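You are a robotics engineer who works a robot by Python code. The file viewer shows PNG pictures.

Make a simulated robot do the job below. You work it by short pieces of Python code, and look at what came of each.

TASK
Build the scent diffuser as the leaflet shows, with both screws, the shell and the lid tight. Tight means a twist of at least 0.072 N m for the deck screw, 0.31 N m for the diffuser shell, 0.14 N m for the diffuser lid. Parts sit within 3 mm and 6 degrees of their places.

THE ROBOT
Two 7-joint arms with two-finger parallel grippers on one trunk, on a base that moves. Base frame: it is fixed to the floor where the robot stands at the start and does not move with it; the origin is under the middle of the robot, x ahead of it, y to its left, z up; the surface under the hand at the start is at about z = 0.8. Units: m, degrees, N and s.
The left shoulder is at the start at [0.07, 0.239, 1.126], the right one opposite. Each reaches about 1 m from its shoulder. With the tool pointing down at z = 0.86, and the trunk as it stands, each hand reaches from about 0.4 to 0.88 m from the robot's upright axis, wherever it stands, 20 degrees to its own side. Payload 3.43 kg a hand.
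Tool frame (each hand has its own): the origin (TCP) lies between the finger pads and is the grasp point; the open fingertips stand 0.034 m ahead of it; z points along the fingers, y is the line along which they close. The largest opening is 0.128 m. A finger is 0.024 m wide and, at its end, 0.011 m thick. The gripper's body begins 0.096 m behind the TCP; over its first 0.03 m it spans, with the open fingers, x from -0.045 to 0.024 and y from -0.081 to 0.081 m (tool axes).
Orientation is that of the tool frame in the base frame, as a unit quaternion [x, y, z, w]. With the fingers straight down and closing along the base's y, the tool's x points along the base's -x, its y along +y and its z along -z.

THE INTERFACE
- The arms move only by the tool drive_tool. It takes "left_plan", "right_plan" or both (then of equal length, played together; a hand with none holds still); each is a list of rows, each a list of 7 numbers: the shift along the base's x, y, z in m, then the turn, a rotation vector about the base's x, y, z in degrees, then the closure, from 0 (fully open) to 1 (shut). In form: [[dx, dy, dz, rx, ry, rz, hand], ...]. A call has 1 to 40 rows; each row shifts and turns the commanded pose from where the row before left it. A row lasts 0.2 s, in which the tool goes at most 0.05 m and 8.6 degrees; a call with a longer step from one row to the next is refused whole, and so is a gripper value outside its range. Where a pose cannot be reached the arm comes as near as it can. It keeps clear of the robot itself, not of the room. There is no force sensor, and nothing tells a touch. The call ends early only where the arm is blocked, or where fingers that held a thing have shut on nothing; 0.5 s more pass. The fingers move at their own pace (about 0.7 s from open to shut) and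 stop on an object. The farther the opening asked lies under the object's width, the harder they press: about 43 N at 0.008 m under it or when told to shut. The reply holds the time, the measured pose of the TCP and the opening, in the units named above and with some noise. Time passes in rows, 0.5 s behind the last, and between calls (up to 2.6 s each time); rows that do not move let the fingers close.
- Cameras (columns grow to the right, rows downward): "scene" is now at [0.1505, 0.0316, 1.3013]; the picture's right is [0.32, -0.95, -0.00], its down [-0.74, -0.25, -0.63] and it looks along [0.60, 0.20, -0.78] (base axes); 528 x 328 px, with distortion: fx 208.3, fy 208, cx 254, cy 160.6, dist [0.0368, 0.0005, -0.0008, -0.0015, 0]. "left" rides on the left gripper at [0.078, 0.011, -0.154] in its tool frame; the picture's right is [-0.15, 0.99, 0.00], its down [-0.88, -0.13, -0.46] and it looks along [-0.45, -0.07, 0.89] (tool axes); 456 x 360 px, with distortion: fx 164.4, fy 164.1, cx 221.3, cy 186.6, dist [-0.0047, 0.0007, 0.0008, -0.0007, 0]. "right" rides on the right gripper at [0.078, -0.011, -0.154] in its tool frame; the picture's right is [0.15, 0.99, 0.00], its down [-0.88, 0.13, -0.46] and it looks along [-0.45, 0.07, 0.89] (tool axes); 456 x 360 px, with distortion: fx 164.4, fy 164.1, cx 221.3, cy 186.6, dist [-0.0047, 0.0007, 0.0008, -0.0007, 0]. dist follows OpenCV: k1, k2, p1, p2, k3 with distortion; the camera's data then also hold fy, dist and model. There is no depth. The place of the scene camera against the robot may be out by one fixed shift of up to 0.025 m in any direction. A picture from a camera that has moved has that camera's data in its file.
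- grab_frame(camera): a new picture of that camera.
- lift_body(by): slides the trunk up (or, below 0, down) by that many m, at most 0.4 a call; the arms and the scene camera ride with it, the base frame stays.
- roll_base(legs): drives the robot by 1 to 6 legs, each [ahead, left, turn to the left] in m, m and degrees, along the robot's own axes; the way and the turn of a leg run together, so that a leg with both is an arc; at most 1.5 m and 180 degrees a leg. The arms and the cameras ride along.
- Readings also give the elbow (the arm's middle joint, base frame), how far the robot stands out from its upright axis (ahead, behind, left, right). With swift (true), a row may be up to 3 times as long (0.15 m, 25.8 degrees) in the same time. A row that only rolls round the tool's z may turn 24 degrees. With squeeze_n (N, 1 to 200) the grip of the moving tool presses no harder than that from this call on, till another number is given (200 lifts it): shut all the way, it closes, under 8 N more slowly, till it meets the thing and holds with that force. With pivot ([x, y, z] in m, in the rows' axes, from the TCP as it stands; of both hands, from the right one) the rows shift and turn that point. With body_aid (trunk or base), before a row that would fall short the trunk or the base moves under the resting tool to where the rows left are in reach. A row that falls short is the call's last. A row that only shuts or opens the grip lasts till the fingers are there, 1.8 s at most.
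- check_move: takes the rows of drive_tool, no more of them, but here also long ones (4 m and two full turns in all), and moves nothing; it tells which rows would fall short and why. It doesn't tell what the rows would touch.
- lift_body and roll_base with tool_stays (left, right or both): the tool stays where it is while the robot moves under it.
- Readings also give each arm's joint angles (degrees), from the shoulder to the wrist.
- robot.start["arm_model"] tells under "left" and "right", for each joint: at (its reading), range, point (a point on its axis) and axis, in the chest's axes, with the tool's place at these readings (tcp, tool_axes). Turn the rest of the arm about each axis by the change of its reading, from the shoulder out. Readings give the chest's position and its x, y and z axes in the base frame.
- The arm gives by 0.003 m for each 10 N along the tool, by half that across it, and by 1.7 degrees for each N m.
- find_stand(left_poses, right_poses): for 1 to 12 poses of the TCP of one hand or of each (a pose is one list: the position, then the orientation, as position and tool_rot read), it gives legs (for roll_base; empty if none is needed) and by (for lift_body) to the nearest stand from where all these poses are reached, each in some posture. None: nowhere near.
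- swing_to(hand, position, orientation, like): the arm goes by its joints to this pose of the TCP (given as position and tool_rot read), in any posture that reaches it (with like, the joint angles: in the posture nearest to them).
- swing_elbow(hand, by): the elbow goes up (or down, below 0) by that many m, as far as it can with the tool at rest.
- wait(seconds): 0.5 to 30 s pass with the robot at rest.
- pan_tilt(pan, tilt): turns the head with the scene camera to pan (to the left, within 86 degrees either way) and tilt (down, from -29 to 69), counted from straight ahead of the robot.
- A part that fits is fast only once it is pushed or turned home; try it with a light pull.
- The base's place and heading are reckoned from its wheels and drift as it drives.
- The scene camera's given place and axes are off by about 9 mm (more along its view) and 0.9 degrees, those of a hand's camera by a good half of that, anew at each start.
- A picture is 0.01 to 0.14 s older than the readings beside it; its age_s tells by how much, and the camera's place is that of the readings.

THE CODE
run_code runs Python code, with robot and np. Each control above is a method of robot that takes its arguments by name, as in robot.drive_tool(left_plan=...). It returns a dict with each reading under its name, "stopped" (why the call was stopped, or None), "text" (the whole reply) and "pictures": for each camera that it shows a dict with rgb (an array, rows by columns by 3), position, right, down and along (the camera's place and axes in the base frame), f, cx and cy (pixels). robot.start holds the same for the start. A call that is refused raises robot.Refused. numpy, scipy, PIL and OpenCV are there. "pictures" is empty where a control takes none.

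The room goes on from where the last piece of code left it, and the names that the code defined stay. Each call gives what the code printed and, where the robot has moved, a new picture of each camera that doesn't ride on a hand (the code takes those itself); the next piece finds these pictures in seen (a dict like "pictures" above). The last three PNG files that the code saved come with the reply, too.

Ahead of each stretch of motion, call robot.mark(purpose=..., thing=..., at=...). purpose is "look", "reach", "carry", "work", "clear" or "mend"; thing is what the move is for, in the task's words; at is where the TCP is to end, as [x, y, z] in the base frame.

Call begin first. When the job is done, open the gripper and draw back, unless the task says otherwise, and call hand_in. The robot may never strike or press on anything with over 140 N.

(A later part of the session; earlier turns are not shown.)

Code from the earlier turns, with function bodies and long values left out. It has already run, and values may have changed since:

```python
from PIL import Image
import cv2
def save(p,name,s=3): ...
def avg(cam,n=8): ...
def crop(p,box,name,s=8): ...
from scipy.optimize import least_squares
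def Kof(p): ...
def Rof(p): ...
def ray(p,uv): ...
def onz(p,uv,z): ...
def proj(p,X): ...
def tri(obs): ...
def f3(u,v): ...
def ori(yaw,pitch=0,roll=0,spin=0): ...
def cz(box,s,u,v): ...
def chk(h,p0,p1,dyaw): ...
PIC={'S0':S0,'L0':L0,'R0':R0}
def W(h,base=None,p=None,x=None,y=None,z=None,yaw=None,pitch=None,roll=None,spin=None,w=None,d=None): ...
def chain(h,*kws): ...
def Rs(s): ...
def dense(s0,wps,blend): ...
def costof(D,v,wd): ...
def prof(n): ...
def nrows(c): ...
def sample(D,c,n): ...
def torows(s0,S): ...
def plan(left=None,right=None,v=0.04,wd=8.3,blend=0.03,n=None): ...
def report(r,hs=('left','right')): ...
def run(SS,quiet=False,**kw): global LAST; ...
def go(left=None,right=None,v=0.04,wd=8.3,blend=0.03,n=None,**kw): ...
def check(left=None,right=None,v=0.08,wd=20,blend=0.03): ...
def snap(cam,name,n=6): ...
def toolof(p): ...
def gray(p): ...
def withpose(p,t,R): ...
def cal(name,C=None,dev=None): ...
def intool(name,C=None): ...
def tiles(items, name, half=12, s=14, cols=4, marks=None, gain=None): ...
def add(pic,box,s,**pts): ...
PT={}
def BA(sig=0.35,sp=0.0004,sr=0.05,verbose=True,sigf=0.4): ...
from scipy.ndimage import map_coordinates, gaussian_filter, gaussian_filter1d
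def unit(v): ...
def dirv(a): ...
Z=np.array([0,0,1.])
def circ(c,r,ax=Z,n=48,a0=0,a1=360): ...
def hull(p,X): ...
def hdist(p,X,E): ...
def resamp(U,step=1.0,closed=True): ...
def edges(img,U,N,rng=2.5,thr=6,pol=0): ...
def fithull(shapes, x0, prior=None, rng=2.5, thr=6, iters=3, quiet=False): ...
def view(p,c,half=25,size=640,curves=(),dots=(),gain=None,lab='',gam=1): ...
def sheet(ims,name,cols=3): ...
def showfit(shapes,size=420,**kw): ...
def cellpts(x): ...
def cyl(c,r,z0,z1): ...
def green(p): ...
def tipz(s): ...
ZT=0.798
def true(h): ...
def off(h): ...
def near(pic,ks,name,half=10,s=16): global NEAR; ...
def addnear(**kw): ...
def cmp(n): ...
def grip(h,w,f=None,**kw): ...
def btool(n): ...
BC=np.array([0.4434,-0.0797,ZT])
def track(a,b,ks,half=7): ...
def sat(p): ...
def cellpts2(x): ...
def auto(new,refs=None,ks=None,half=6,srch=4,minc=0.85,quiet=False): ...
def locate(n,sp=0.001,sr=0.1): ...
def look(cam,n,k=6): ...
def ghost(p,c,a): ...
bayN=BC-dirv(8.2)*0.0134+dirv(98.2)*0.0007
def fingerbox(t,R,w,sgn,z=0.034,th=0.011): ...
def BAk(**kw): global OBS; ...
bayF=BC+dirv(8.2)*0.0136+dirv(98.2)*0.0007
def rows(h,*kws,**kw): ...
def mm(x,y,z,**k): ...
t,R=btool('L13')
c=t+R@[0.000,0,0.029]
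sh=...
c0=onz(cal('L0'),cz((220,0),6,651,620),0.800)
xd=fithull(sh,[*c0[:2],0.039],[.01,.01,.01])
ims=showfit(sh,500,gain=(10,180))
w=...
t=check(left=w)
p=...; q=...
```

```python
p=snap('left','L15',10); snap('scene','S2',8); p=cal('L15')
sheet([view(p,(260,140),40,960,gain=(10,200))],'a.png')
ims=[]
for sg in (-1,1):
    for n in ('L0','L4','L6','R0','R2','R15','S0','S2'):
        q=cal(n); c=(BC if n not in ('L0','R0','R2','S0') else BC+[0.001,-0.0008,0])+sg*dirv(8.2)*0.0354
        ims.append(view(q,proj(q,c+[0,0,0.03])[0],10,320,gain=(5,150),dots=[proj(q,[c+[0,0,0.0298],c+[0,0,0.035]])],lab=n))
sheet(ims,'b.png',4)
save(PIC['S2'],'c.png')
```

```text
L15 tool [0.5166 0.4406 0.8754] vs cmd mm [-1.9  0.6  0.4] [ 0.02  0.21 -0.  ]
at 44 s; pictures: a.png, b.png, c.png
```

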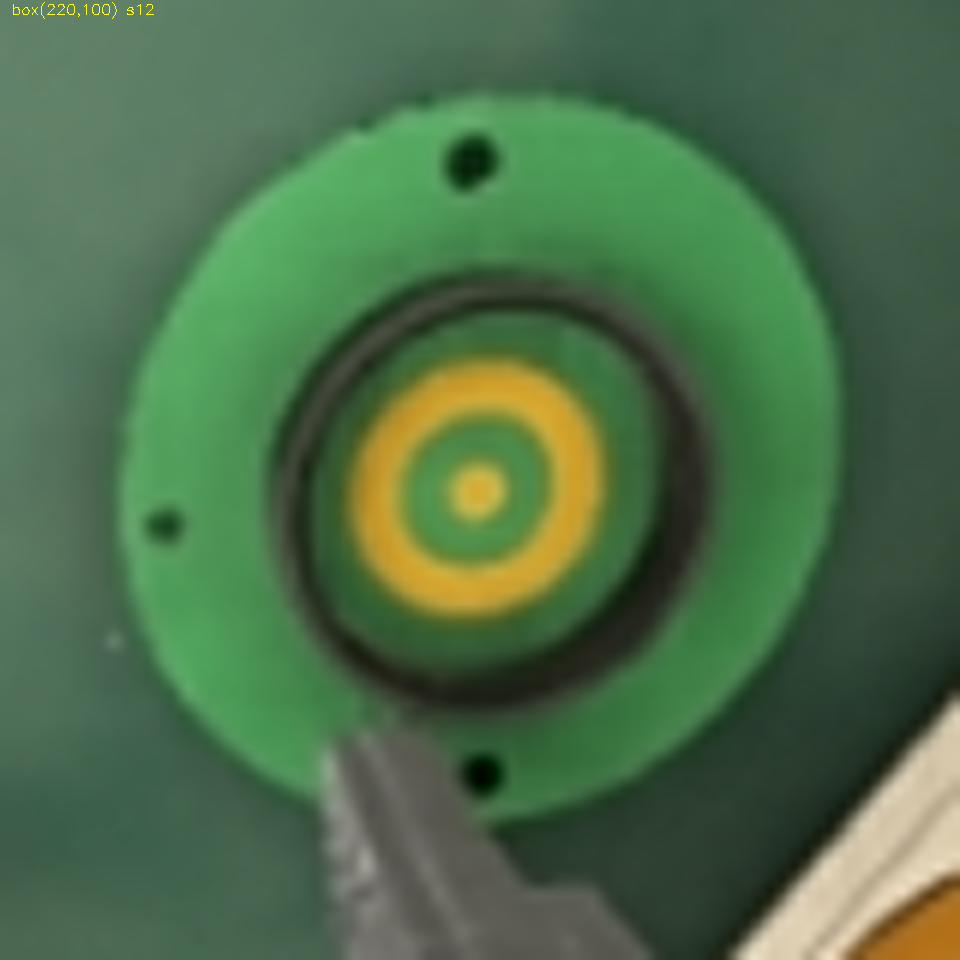

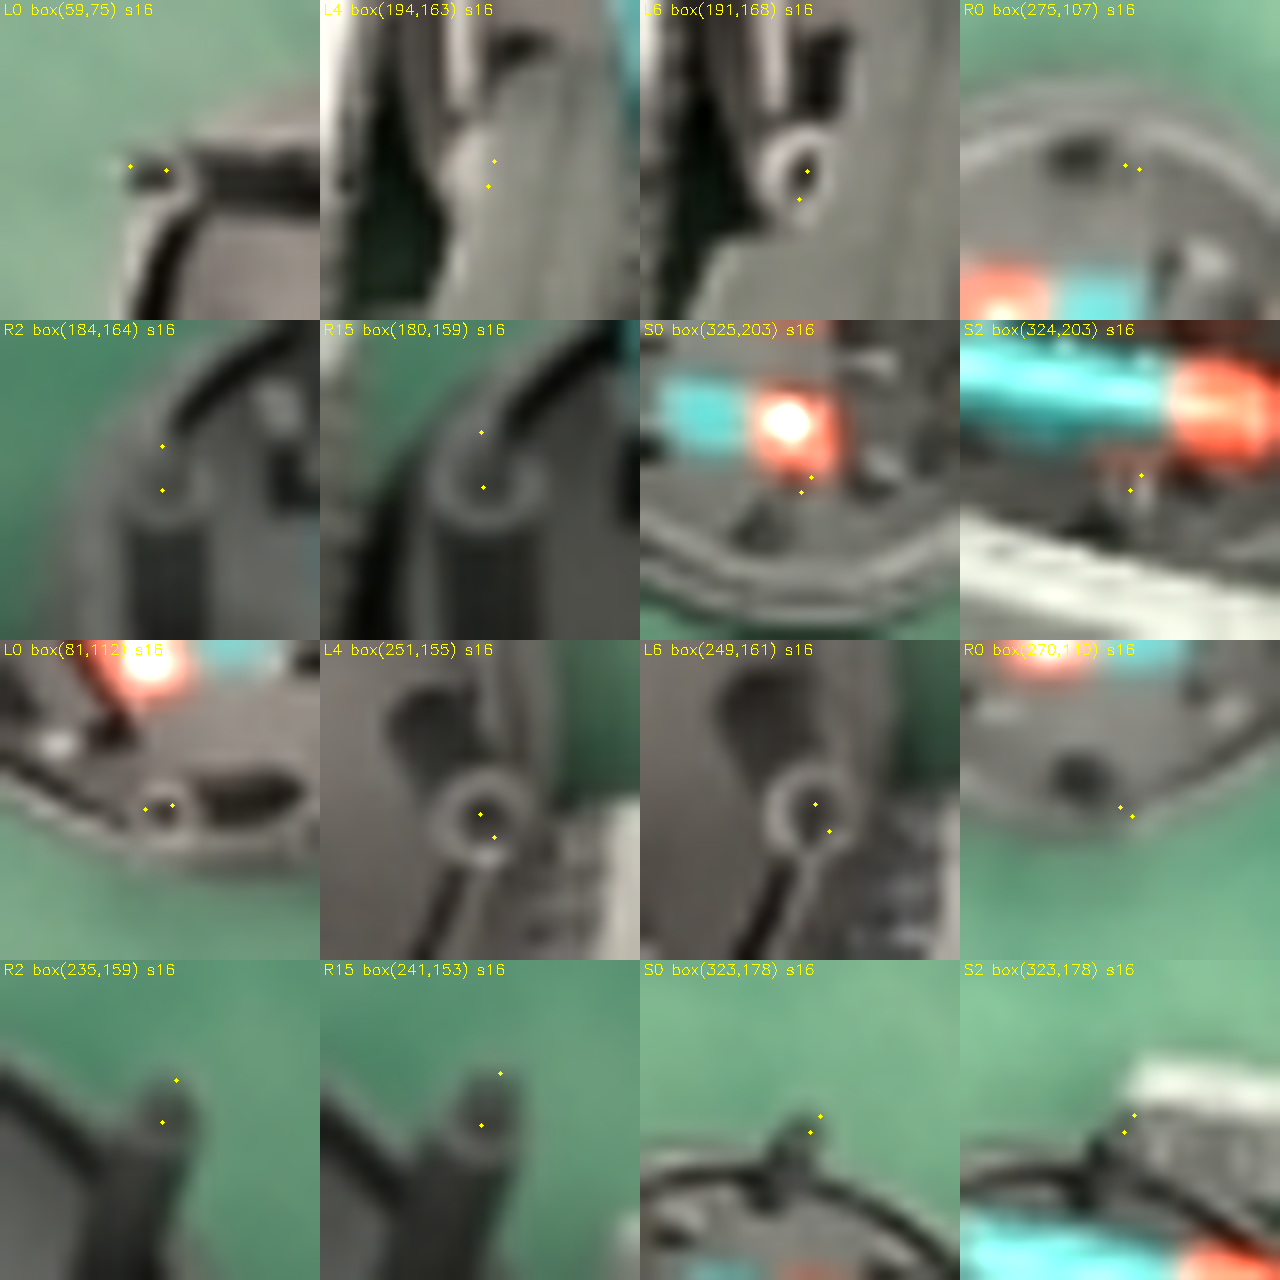

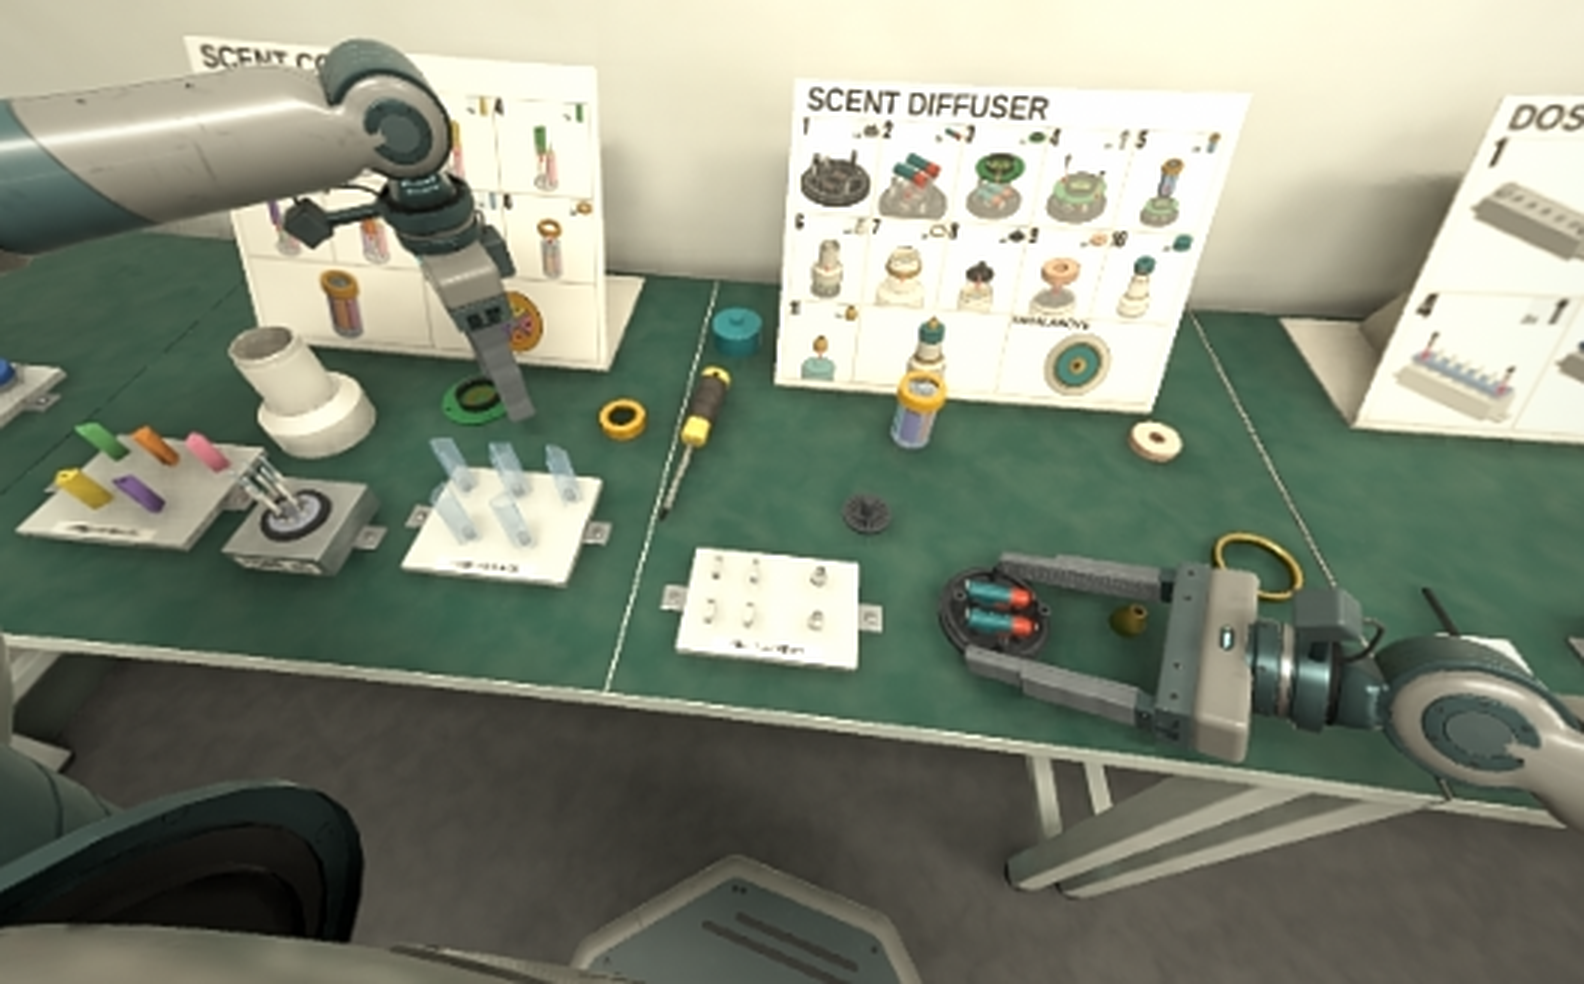

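```python
p=cal('L15'); b=(220,100)
c=onz(p,cz(b,12,478,490),0.8004); print(c)
for uv in ((471,161),(482,775),(165,525)):
    X=onz(p,cz(b,12,*uv),0.8004)-c; print(X,np.hypot(*X[:2]),np.degrees(np.arctan2(X[1],X[0])))
u=proj(p,c-X)[0]; print(u); print(p['rgb'][int(u[1])-4:int(u[1])+6,int(u[0])-4:int(u[0])+6,1])
# leaflet planes
s=cal('S2')
for nm,bl_,br_,tl_,tr_ in (('core',(259,333),(610,370),(185,36),(597,68)),('diff',(776,385),(1152,412),(796,80),(1251,94))):
    A=onz(s,f3(*bl_),0.802); B=onz(s,f3(*br_),0.802); e=unit(A-B); n=np.cross(e,Z)
    d=ray(s,f3(*tr_)); d2=ray(s,f3(*tl_))
    f=lambda x:np.r_[proj(s,B+n*x[0]+Z*x[1])[0]-f3(*tr_),proj(s,A+n*x[0]+Z*x[1])[0]-f3(*tl_)]
    o=least_squares(f,[0.1,0.25]); print(nm,A,B,n,o.x,o.fun)
print(PT['fa'],onz(p,f3(730,672),0.802),onz(p,f3(1300,5),0.802))
DK=c.copy()
```

```text
[0.5316 0.5009 0.8004]
[-0.0271  0.0215  0.    ] 0.034583909140581785 141.491789038833
[ 0.0267 -0.0215  0.    ] 0.03430495379736091 -38.892385435683984
[-0.0225 -0.0277  0.    ] 0.035698893709236394 -129.1342570437098
[285.8881 137.426 ]
[[ 94  98 103 108 111 112 112 112 101  74]
 [ 93  97 102 106 109 110 110 110  99  73]
 [ 92  96 100 104 108 109 108 108  98  73]
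 [ 92  95  99 104 107 108 108 108  97  72]
 [ 92  95  99 102 105 106 107 107  97  72]
 [ 91  94  97 100 104 106 106 107  96  71]
 [ 92  94  97 100 103 104 106 106  93  68]
 [ 92  95  97 100 104 105 107 106  91  67]
 [ 93  96  98 102 105 107 110 108  89  66]
 [ 93  97 100 104 107 109 109 106  78  65]]
core [0.5372 0.8131 0.802 ] [0.6209 0.3855 0.802 ] [ 0.9814  0.1921 -0.    ] [0.1477 0.2598] [ 1.5767  0.7941 -0.5553 -0.7002]
diff [0.6618 0.1915 0.802 ] [ 0.756  -0.2173  0.802 ] [ 0.9745  0.2245 -0.    ] [0.1501 0.2603] [-0.0158 -0.1805 -0.1971  0.1735]
[0.617  0.499  0.8454] [0.6215 0.3889 0.802 ] [0.5487 0.7079 0.802 ]
at 44 s; pictures: none, as the robot has not moved
```

```python
ims=[]
for sg,ns in ((-1,('L11','L12','L13','R7')),(1,('L5','L7','L8','R7'))):
    for n in ns:
        q=cal(n); c=BC+sg*dirv(8.2)*0.0354
        ims.append(view(q,proj(q,c+[0,0,0.03])[0],9,360,gain=(5,150),lab=n))
sheet(ims,'a.png',4)
# rectified leaflet from all scene pictures and the right camera
A=PT['lfL']; B=PT['lfR']; e=unit(B-A); up=unit(np.cross(-e,Z)*0.1501+Z*0.2603)
def rect(n,u0,u1,v0,v1,res):
    U,V=np.meshgrid(np.arange(u0,u1,res),np.arange(v1,v0,-res)); X=A+U[...,None]*e+V[...,None]*up
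    uv=proj(cal(n),X.reshape(-1,3)).reshape(*U.shape,2).astype(np.float32)
    return cv2.remap(PIC[n]['rgb'],uv[...,0],uv[...,1],cv2.INTER_CUBIC)
Image.fromarray(np.vstack([rect('S1',0,0.42,0.16,0.28,0.0003),rect('R2',0,0.42,0.0,0.28,0.0003)])).save('b.png')
```

```text
at 44 s; pictures: a.png, b.png
```

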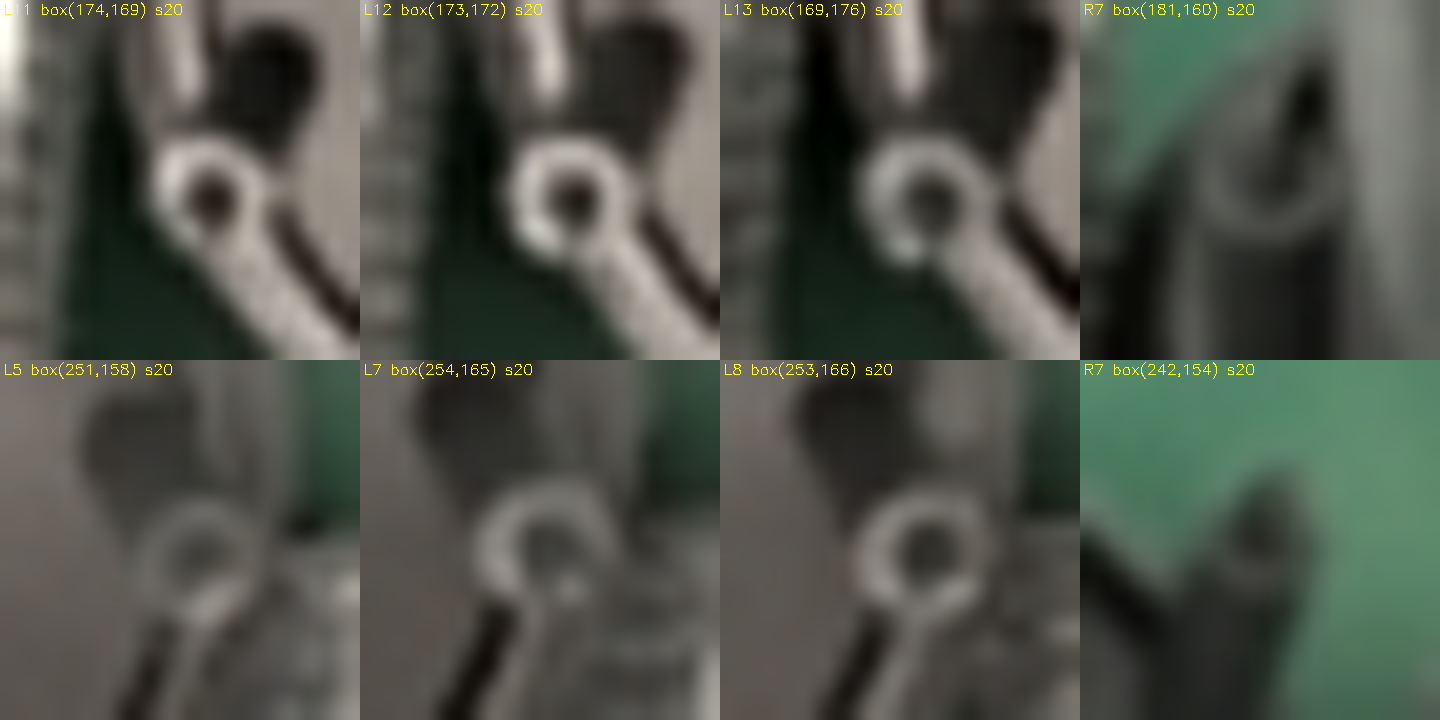

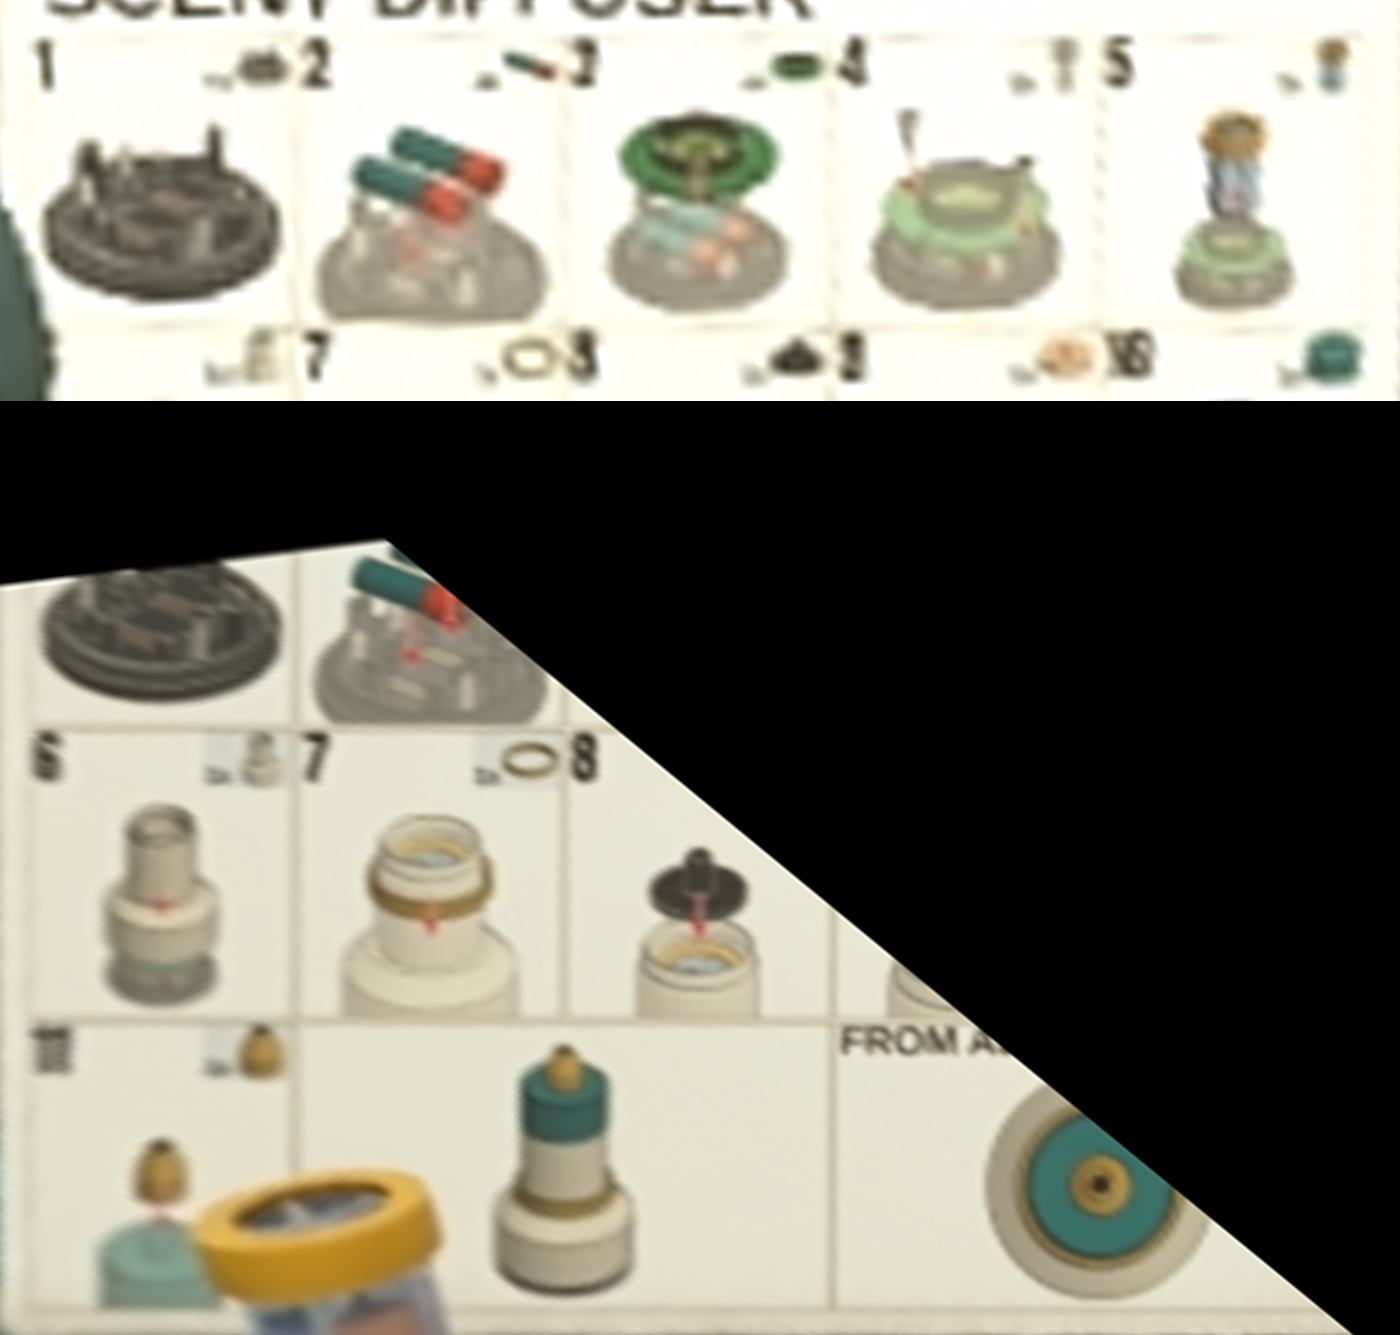

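```python
robot.mark(purpose='reach',thing='deck',at=[DK[0],DK[1],0.8375])
o=off('left')
r=go(left=[dict(p=[DK[0]-o[0],DK[1]-o[1],0.868],yaw=-38.8,w=0.062),dict(z=0.8375)],v=0.02,blend=0.008)
snap('left','L16'); p=cal('L16'); pt=intool('L16')
def goldc(p):
    a=p['rgb'].astype(float); return a[...,0]-a[...,2]
sh=[dict(p=p,f=lambda x:circ([x[0],x[1],x[2]],0.0142),img=goldc(p),pol=-1)]
sh0=[dict(p=cal('L15'),f=lambda x:circ([x[0],x[1],0.8004],x[2]),img=goldc(PIC['L15']),pol=-1)]
g=fithull(sh0,[*DK[:2],0.014],[.005,.005,.005])
sh=[dict(p=p,f=lambda x:circ(x,g[2]),img=goldc(p),pol=-1)]
x=fithull(sh,DK,[.005,.005,.002]); t,R=btool('L16'); print('deck in tool',(x-t)@R,x-t)
sheet([view(p,(221,178),45,900,gain=(10,200),curves=[sh[0]['H']])],'a.png')
```

```text
left t 45.8 pos [0.5307, 0.5003, 0.8373] err mm [-2.8 -0.  -0.2] deg [-0.07  0.15  0.01] w 0.0627 j [77.5, 73.1, -82.1, 103.1, 85.6, -86.8, -8.9]
L16 tool [0.5328 0.5006 0.8385] vs cmd mm [-0.6  0.2  1. ] [-0.07  0.1   0.12]
fit [0.5316 0.5007 0.0141] mad px [0.0] [66]
fit [0.5324 0.5    0.8004] mad px [0.01] [69]
deck in tool [-0.0001 -0.0007  0.0381] [-0.0005 -0.0006 -0.0381]
at 46 s; pictures: scene, a.png
```

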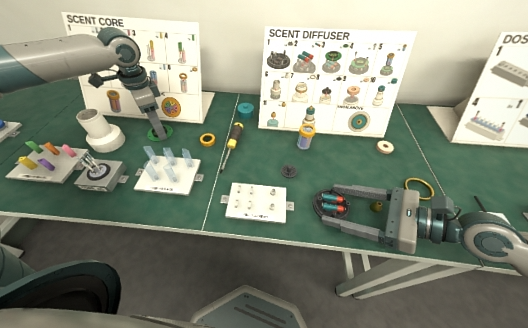

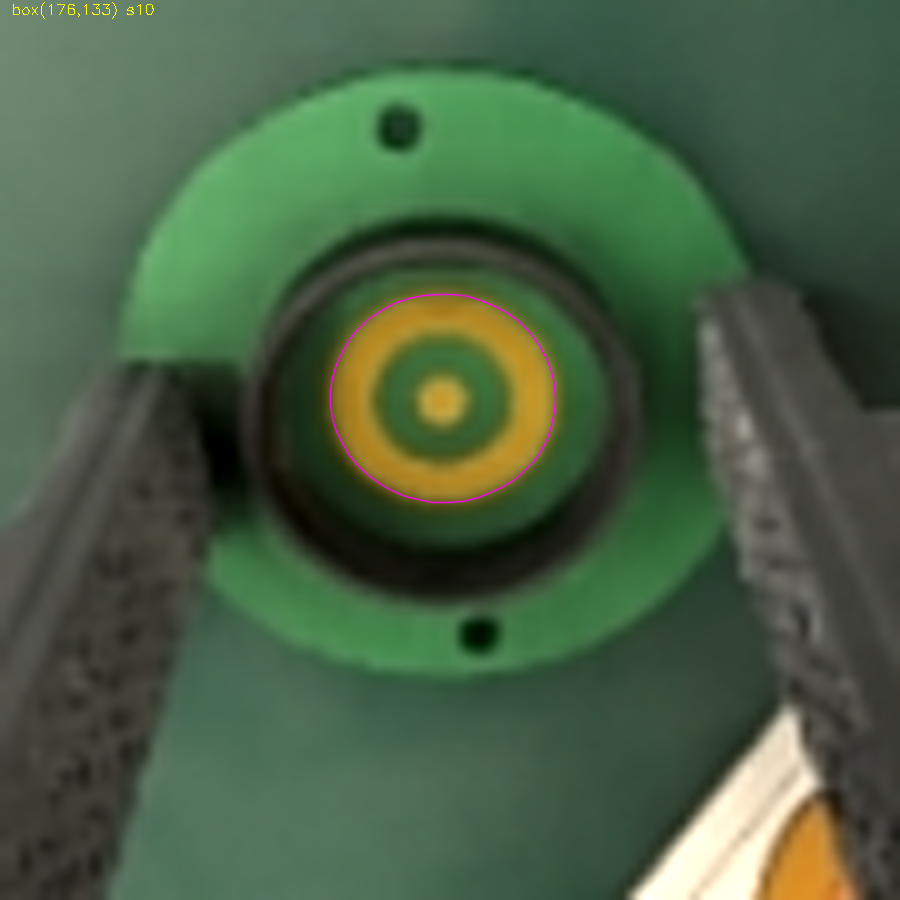

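```python
r=grip('left',0,25)
assert 0.04<r['left_width']<0.05
robot.mark(purpose='carry',thing='deck',at=[BC[0],BC[1],0.868])
r=go(left=[dict(z=0.92),dict(p=[BC[0]+0.0015,BC[1]+0.0005,0.92],yaw=-81.8),dict(z=0.879)],v=0.04,blend=0.03)
p=look('left','L17'); q=look('right','R16')
sheet([view(p,(221,178),45,720,gain=(10,200)),view(q,(221,170),45,720,gain=(10,170))],'a.png')
```

```text
left t 47.3 pos [0.5306, 0.5005, 0.8375] err mm [-2.9  0.2  0. ] deg [-0.07  0.15  0.01] w 0.047 j [77.4, 73.2, -82.0, 103.2, 85.6, -86.8, -8.9]
left t 52.2 pos [0.4453, -0.0783, 0.8782] err mm [ 0.2  0.2 -0.8] deg [-0.26  0.23 -0.01] w 0.047 j [85.4, 6.6, -86.8, 112.0, 86.7, -94.0, 23.4]
L17 tool [ 0.4455 -0.0798  0.8798] vs cmd mm [ 0.4 -1.3  0.8] [-0.11  0.09  0.01]
L17 n 7 med err 0.16 []
L17 BA-cmd [-0.6  0.6 -1.1] cam-cmd [ 0.4 -1.3  0.8] read-cmd [ 0.2  0.2 -0.8]
   tcp [ 0.4445 -0.0779  0.8779] rot err [-0.07  0.13  0.  ]
R16 tool [ 0.4412 -0.1019  0.8248] vs cmd mm [-1.3 -0.2  1.3] [ 0.31 -0.11 -0.06]
R16 n 8 med err 0.21 []
R16 BA-cmd [-3.3 -0.2  1. ] cam-cmd [-1.3 -0.2  1.3] read-cmd [-2.7 -1.1  1.9]
   tcp [ 0.4392 -0.1019  0.8245] rot err [ 0.28  0.07 -0.03]
at 52 s; pictures: scene, a.png
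```

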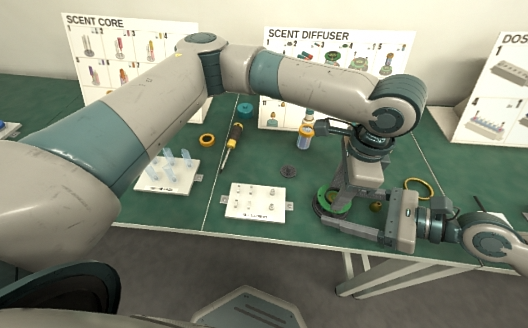

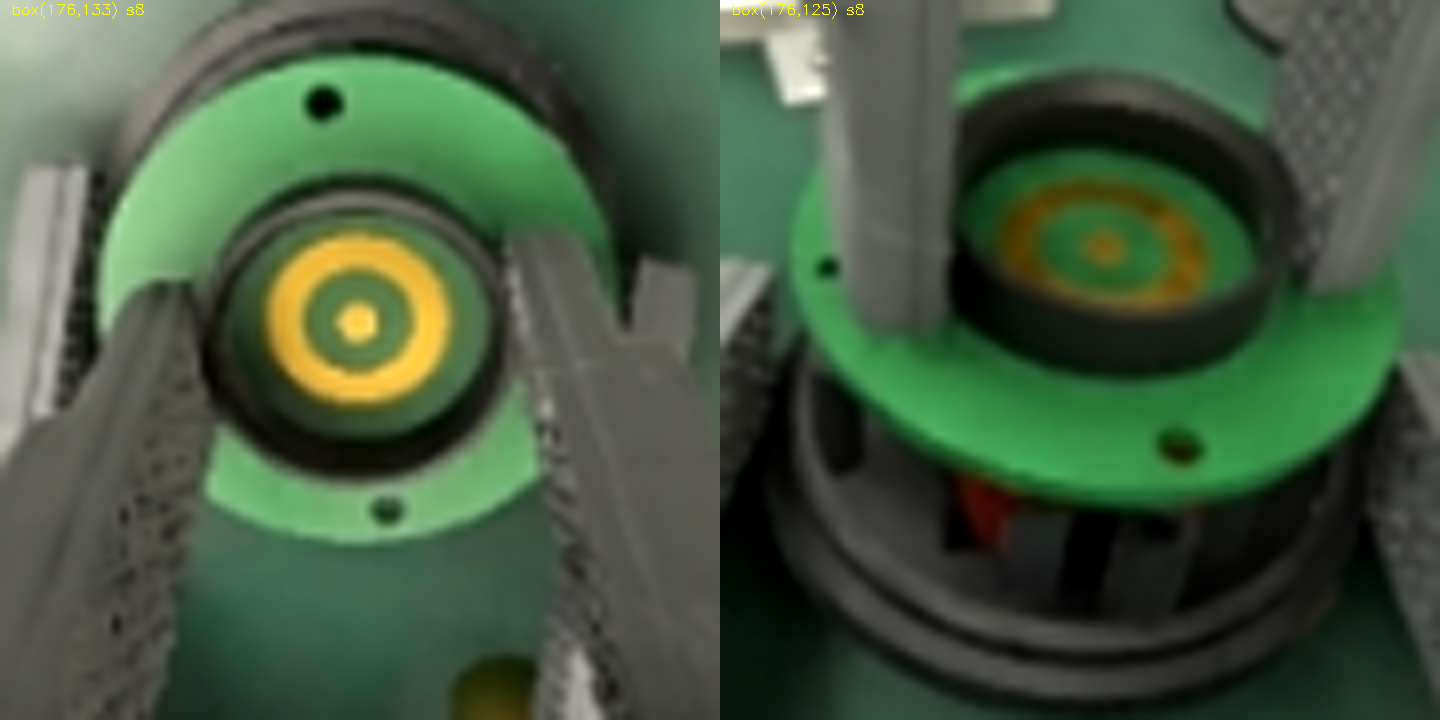

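```python
def rb(n):  # right picture in the frame in which the held base was measured
    q=dict(cal('R4')); q['rgb']=PIC[n]['rgb']; return q
def blob(n,uv,r=4,ch=None,sign=-1):
    g=(PIC[n]['rgb'][...,1] if ch is None else ch).astype(float)*sign
    uv=np.array(uv,float)
    for i in range(4):
        yy,xx=np.mgrid[-r:r+.01:.25,-r:r+.01:.25]; m=xx**2+yy**2<=r*r
        v=map_coordinates(g,[uv[1]+yy,uv[0]+xx],order=1); bg=np.median(v[m&(xx**2+yy**2>(r-1)**2)]); w=np.clip((v-bg)/(v[m].max()-bg),0.25,0.6)-0.25; w*=m
        uv=uv+np.array([(w*xx).sum(),(w*yy).sum()])/w.sum()
    return uv
def deckoff(L,Rn,uR):
  for q in (cal(Rn),rb(Rn)):
    p=cal(L)
    cc,e=tri([(p,blob(L,(220.2,172.7),ch=goldc(p),sign=1)),(q,blob(Rn,uR[0],ch=goldc(q),sign=1))]); print('centre',(cc-BC)*1e3,e)
    hR,e=tri([(p,blob(L,(223.9,196.4))),(q,blob(Rn,uR[1],5))]); print('holeR',(hR-PT['pR'])*1e3,e)
    hL=onz(p,blob(L,(216,145.4)),hR[2]); print('holeL',(hL-PT['pL'])*1e3)
    hN=onz(q,blob(Rn,uR[2],2.6),hR[2]); print('pinhole',(hN-(BC-dirv(8.15)*0.0356))*1e3)
deckoff('L17','R16',[cz((86,125),8,*u) for u in ((1103,247),(1180,446),(827,267))])
for n in ('L4','L5','L6','L11','L13','L17'):
    p=cal(n); sh=[dict(p=p,f=lambda x:cyl(x,0.0465,0.801,0.806),img=green(p),pol=1,thr=3,keep=lambda U,N:N[:,1]<-0.45)]
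    print(n,end=' '); fithull(sh,BC[:2],[.005,.005])
```

```text
centre [ 0.4276  1.5384 43.9275] [array([-0.28, -0.06]), array([0.33, 0.03])]
holeR [ 0.4055  3.4918 11.8849] [array([0.14, 0.04]), array([-0.2 , -0.01])]
holeL [ 0.7309  0.8181 11.9094]
pinhole [-0.1688  4.6092 41.5658]
centre [ 0.6894  1.3536 43.6173] [array([-0.06, -0.01]), array([0.08, 0.01])]
holeR [ 0.6857  3.2686 11.6393] [array([0.35, 0.09]), array([-0.5 , -0.04])]
holeL [ 0.7215  0.761  11.6637]
pinhole [ 0.2679  4.3125 41.3201]
L4 fit [ 0.4442 -0.0798] mad px [0.11] [75]
L5 fit [ 0.4442 -0.0798] mad px [0.11] [77]
L6 fit [ 0.4441 -0.08  ] mad px [0.19] [78]
L11 fit [ 0.4443 -0.0801] mad px [0.11] [73]
L13 fit [ 0.4443 -0.0802] mad px [0.11] [82]
L17 fit [ 0.4442 -0.0794] mad px [0.19] [72]
at 52 s; pictures: none, as the robot has not moved
```

```python
def deckoff(L,Rn,uR):
  for q in (cal(Rn),rb(Rn)):
    p=cal(L)
    cc,e=tri([(p,blob(L,(220.2,172.7),ch=goldc(p),sign=1)),(q,blob(Rn,uR[0],ch=goldc(q),sign=1))]); print('centre',(cc-BC)*1e3,e)
    hR,e=tri([(p,blob(L,(223.9,196.4),2.6)),(q,blob(Rn,uR[1],4))]); print('holeR',(hR-PT['pR'])*1e3,e,blob(L,(223.9,196.4),2.6))
    hL=onz(p,blob(L,(216,145.4)),hR[2]); print('holeL',(hL-PT['pL'])*1e3)
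    hN=onz(q,uR[2],hR[2]); print('pinhole',(hN-(BC-dirv(8.15)*0.0356))*1e3)
deckoff('L17','R16',[cz((86,125),8,*u) for u in ((1103,247),(1180,446),(827,267))])
```

```text
centre [ 0.4276  1.5384 43.9275] [array([-0.28, -0.06]), array([0.33, 0.03])]
holeR [ 0.2708  1.4165 14.2405] [array([-0.3 , -0.08]), array([0.45, 0.03])] [223.9188 196.4644]
holeL [ 0.8217  1.3661 14.265 ]
pinhole [-0.4076  2.2265 43.9214]
centre [ 0.6894  1.3536 43.6173] [array([-0.06, -0.01]), array([0.08, 0.01])]
holeR [ 0.5504  1.1972 14.0083] [array([-0.1 , -0.03]), array([0.14, 0.01])] [223.9188 196.4644]
holeL [ 0.8127  1.3121 14.0328]
pinhole [ 0.0284  1.938  43.6892]
at 52 s; pictures: none, as the robot has not moved
```

```python
r=rows('left',mm(-0.5,-1.0,-2),mm(-0.1,-0.3,-2),mm(0,0,-1))
p=look('left','L18'); q=look('right','R17')
def predR(z): return proj(rb('R17'),[[*BC[:2],z],[*PT['pR'][:2],z],[*(BC-dirv(8.15)*0.0356)[:2],z]])
u=predR(0.8367); u[2]=blob('R17',u[2],2.4); deckoff('L18','R17',u)
sheet([view(p,(221,178),45,720,gain=(10,200)),view(q,(221,170),45,720,gain=(10,170),dots=[predR(0.8367)])],'a.png')
```

```text
left t 53.2 pos [0.4429, -0.0781, 0.8747] err mm [-1.6  1.7  0.7] deg [-0.1   0.24 -0.01] w 0.047 j [85.0, 6.5, -87.1, 112.1, 86.2, -93.8, 23.6]
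L18 tool [ 0.4434 -0.0797  0.8733] vs cmd mm [-1.1  0.1 -0.7] [-0.09  0.1   0.14]
L18 n 7 med err 0.24 []
L18 BA-cmd [-1.2  1.5 -0.4] cam-cmd [-1.1  0.1 -0.7] read-cmd [-1.6  1.7  0.7]
   tcp [ 0.4433 -0.0782  0.8736] rot err [-0.05  0.11  0.07]
R17 tool [ 0.4412 -0.1019  0.8248] vs cmd mm [-1.3 -0.2  1.3] [ 0.31 -0.11 -0.05]
R17 n 8 med err 0.34 [('s4', np.float64(1.6))]
R17 BA-cmd [-3.2 -0.1  0.9] cam-cmd [-1.3 -0.2  1.3] read-cmd [-2.7 -1.1  1.9]
   tcp [ 0.4393 -0.1018  0.8244] rot err [0.3  0.03 0.02]
centre [-0.765   1.2651 39.711 ] [array([-0.25, -0.05]), array([0.29, 0.03])]
holeR [-0.8547  1.4306  9.6447] [array([-0.33, -0.08]), array([0.48, 0.03])] [223.9943 196.1723]
holeL [-0.4182  0.9779  9.6692]
pinhole [-1.4528  1.9371 39.3256]
centre [-0.5203  1.0809 39.3872] [array([-0.04, -0.01]), array([0.05, 0.  ])]
holeR [-0.5994  1.2045  9.3802] [array([-0.14, -0.04]), array([0.21, 0.01])] [223.9943 196.1723]
holeL [-0.4281  0.9165  9.4046]
pinhole [-1.0776  1.7244 39.0611]
at 53 s; pictures: scene, a.png
```

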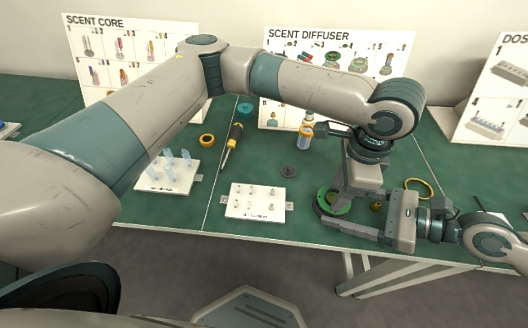

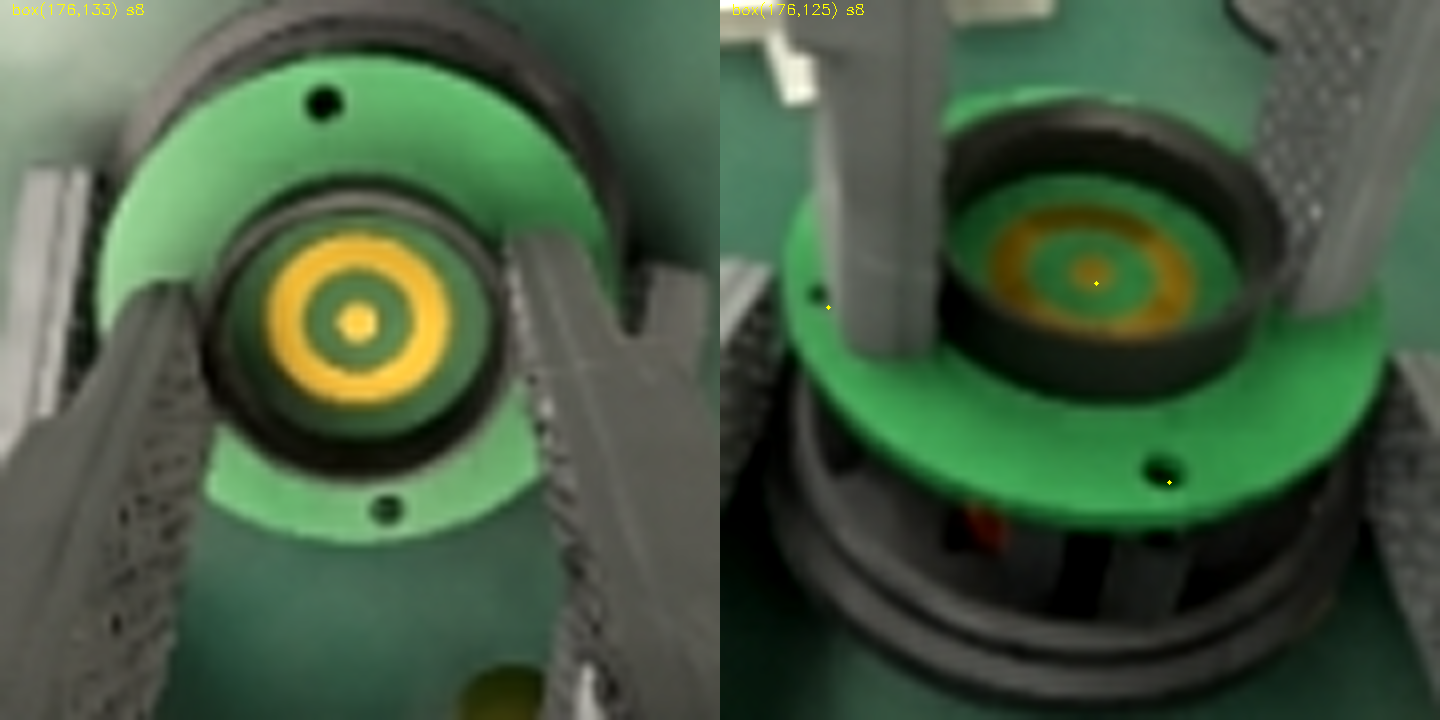

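```python
r=rows('left',mm(0.6,-1.1,-0.5),mm(0,0,-1),mm(0,0,-2),mm(0,0,-2.5),mm(0,0,-2),mm(0,0,-1))
p=look('left','L19'); q=look('right','R18')
z=btool('L19')[0][2]-0.0362
u=predR(z); u[2]=blob('R18',u[2],2.4); deckoff('L19','R18',u)
sheet([view(p,(221,178),45,720,gain=(10,200)),view(q,(221,170),45,720,gain=(10,170),dots=[predR(0.8301)])],'a.png')
```

```text
left t 54.5 pos [0.4442, -0.0797, 0.8699] err mm [-0.9  1.2  4.9] deg [-0.18  0.31  0.08] w 0.047 j [84.6, 6.4, -87.4, 111.6, 85.8, -93.6, 23.3]
L19 tool [ 0.4441 -0.0825  0.8705] vs cmd mm [-1.  -1.7  5.5] [-0.06  0.32  0.04]
L19 n 7 med err 0.16 []
L19 BA-cmd [-1.2  1.2  4.7] cam-cmd [-1.  -1.7  5.5] read-cmd [-0.9  1.2  4.9]
   tcp [ 0.4439 -0.0797  0.8697] rot err [-0.08  0.29  0.06]
R18 tool [ 0.4412 -0.102   0.8248] vs cmd mm [-1.3 -0.3  1.2] [ 0.31 -0.16 -0.13]
R18 n 8 med err 0.22 []
R18 BA-cmd [-2.9 -0.1  0.9] cam-cmd [-1.3 -0.3  1.2] read-cmd [-2.8 -1.2  1.8]
   tcp [ 0.4396 -0.1018  0.8245] rot err [ 0.27 -0.01 -0.05]
centre [-0.1318 -0.2491 35.8603] [array([-0.13, -0.03]), array([0.15, 0.01])]
holeR [-0.1722  0.0433  6.1549] [array([-0.13, -0.03]), array([0.19, 0.01])] [223.9471 196.2096]
holeL [ 0.0606 -0.4076  6.1794]
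pinhole [-0.4668 -0.0304 35.8358]
centre [-0.0447 -0.4443 35.4343] [array([-0.05, -0.01]), array([0.06, 0.01])]
holeR [-0.0523 -0.2116  5.779 ] [array([-0.04, -0.01]), array([0.06, 0.  ])] [223.9471 196.2096]
holeL [ 0.0451 -0.4951  5.8035]
pinhole [-0.4223 -0.2464 35.4599]
at 54 s; pictures: scene, a.png
```

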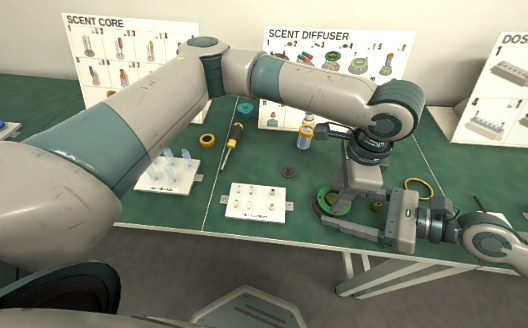

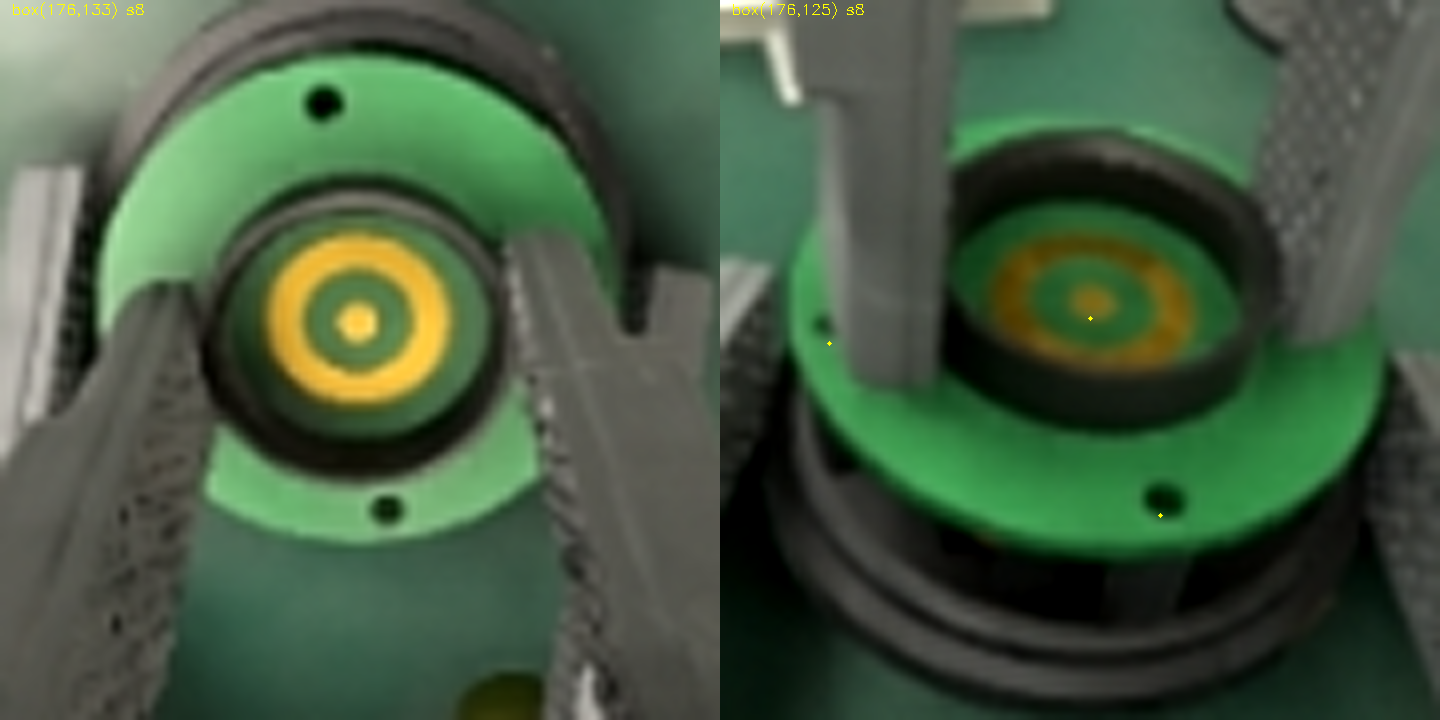

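```python
robot.mark(purpose='work',thing='deck',at=[BC[0],BC[1],0.866])
r=rows('left',mm(0.1,0.4,-1.5),mm(0,0,-1.5),mm(0,0,-1.5),mm(0,0,0))
p=look('left','L20'); q=look('right','R19')
z=btool('L20')[0][2]-0.0362
u=predR(z); u[2]=blob('R19',u[2],2.4); deckoff('L20','R19',u)
sheet([view(p,(221,178),45,720,gain=(10,200)),view(q,(221,170),45,720,gain=(10,170),dots=[predR(0.8301)])],'a.png')
```

```text
left t 55.3 pos [0.4443, -0.0799, 0.8698] err mm [-0.9  0.6  9.3] deg [-0.27  0.39 -0.01] w 0.047 j [84.5, 6.4, -87.4, 111.4, 85.9, -93.6, 22.9]
L20 tool [ 0.4434 -0.0815  0.8695] vs cmd mm [-1.8 -1.   9. ] [-0.2   0.46  0.01]
L20 n 7 med err 0.18 []
L20 BA-cmd [-1.3  0.7  8.9] cam-cmd [-1.8 -1.   9. ] read-cmd [-0.9  0.6  9.3]
   tcp [ 0.4439 -0.0797  0.8694] rot err [-0.18  0.45 -0.01]
R19 tool [ 0.4411 -0.1021  0.8248] vs cmd mm [-1.4 -0.4  1.3] [ 0.23 -0.13 -0.18]
R19 n 8 med err 0.20 []
R19 BA-cmd [-3.  -0.2  0.9] cam-cmd [-1.4 -0.4  1.3] read-cmd [-2.8 -1.3  1.9]
   tcp [ 0.4396 -0.1019  0.8244] rot err [ 0.21  0.09 -0.1 ]
centre [-0.1225 -0.3429 35.5805] [array([-0.04, -0.01]), array([0.05, 0.  ])]
holeR [-0.2513 -0.0715  5.8919] [array([-0.07, -0.02]), array([0.1 , 0.01])] [223.9387 196.2091]
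holeL [ 0.0009 -0.4578  5.9163]
pinhole [-0.5453  0.2403 35.5728]
centre [-0.0317 -0.4931 35.2673] [array([0.04, 0.01]), array([-0.05, -0.  ])]
holeR [-0.1189 -0.2714  5.6178] [array([0.03, 0.01]), array([-0.04, -0.  ])] [223.9387 196.2091]
holeL [-0.0112 -0.5221  5.6422]
pinhole [-0.4688 -0.0181 35.2986]
at 55 s; pictures: scene, a.png
```

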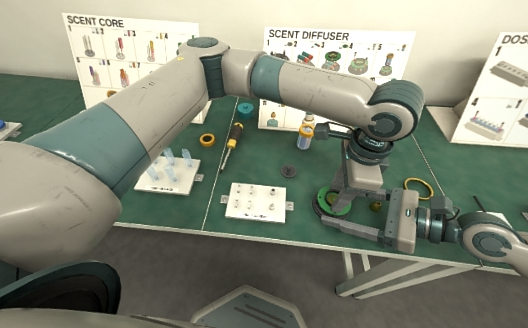

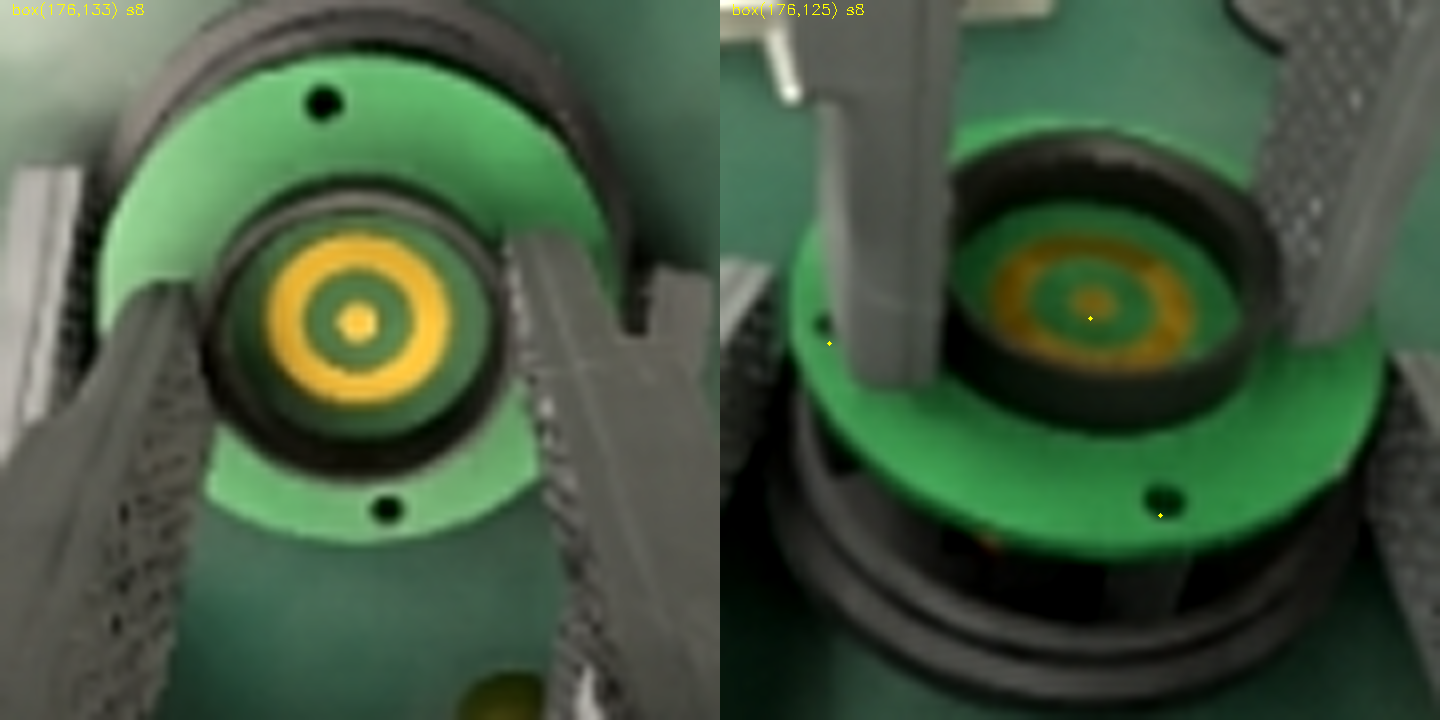

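```python
snap('right','R19b',16); snap('scene','S3',10)
ims=[]
for n,z in (('R16',0.8417),('R19b',0.8333)):
    q=rb(n); c=BC[:2]+([0.0007,0.0013] if n=='R16' else [0,-0.0004])
    ims.append(view(q,(221,178),(44,22),1408,gain=(0,140),gam=0.7,dots=[proj(q,circ([*c,z],0.041,n=24)),proj(q,circ([*c,z-0.0056],0.041,n=24))]))
sheet(ims,'a.png',1)
print(PIC['R19b']['rgb'][186:200,222:232,1]); print(PIC['R19b']['rgb'][186:200,222:232,0])
s=cal('S3'); sheet([view(s,proj(s,BC+[0,0,0.05])[0],(60,45),1200,gam=0.8)],'b.png')
```

```text
R19b tool [ 0.4411 -0.1021  0.8248] vs cmd mm [-1.4 -0.4  1.3] [ 0.23 -0.13 -0.18]
[[100 100 100 100  99  99  91  61  45  47]
 [103 102 102 102 102 101  88  48  32  35]
 [104 104 104 103 103 103  95  62  38  36]
 [105 105 105 104 104 105 104  91  67  56]
 [104 104 105 105 104 105 106 106 100  97]
 [103 103 104 104 104 104 105 105 103 102]
 [ 94  95  97  98  97  97  97  94  91  88]
 [ 73  75  79  78  76  74  73  68  64  61]
 [ 55  57  59  59  57  54  51  47  45  44]
 [ 22  24  29  33  32  31  30  30  31  32]
 [  6   8  19  22  23  23  24  25  27  27]
 [  6   8  20  21  22  23  24  24  25  26]
 [  6  10  19  20  21  22  23  23  24  25]
 [  6  10  17  18  20  22  22  23  24  25]]
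[[43 42 42 42 42 44 42 20 11 14]
 [44 44 43 44 44 46 40 12  6 12]
 [45 44 45 44 45 46 45 23 11 14]
 [46 46 46 45 45 47 50 44 30 23]
 [45 45 46 46 45 45 48 51 49 50]
 [46 46 47 47 46 46 47 48 48 48]
 [41 42 44 44 44 43 44 42 40 38]
 [29 30 33 32 31 30 29 27 25 23]
 [23 24 26 26 25 23 22 19 19 21]
 [ 5  6 11 15 16 15 15 16 18 20]
 [ 0  1 12 16 17 16 18 19 22 22]
 [ 4  6 18 19 20 21 21 21 23 23]
 [ 6 10 18 19 20 20 21 21 22 23]
 [ 6 10 16 18 19 21 21 21 22 23]]
at 55 s; pictures: a.png, b.png
```

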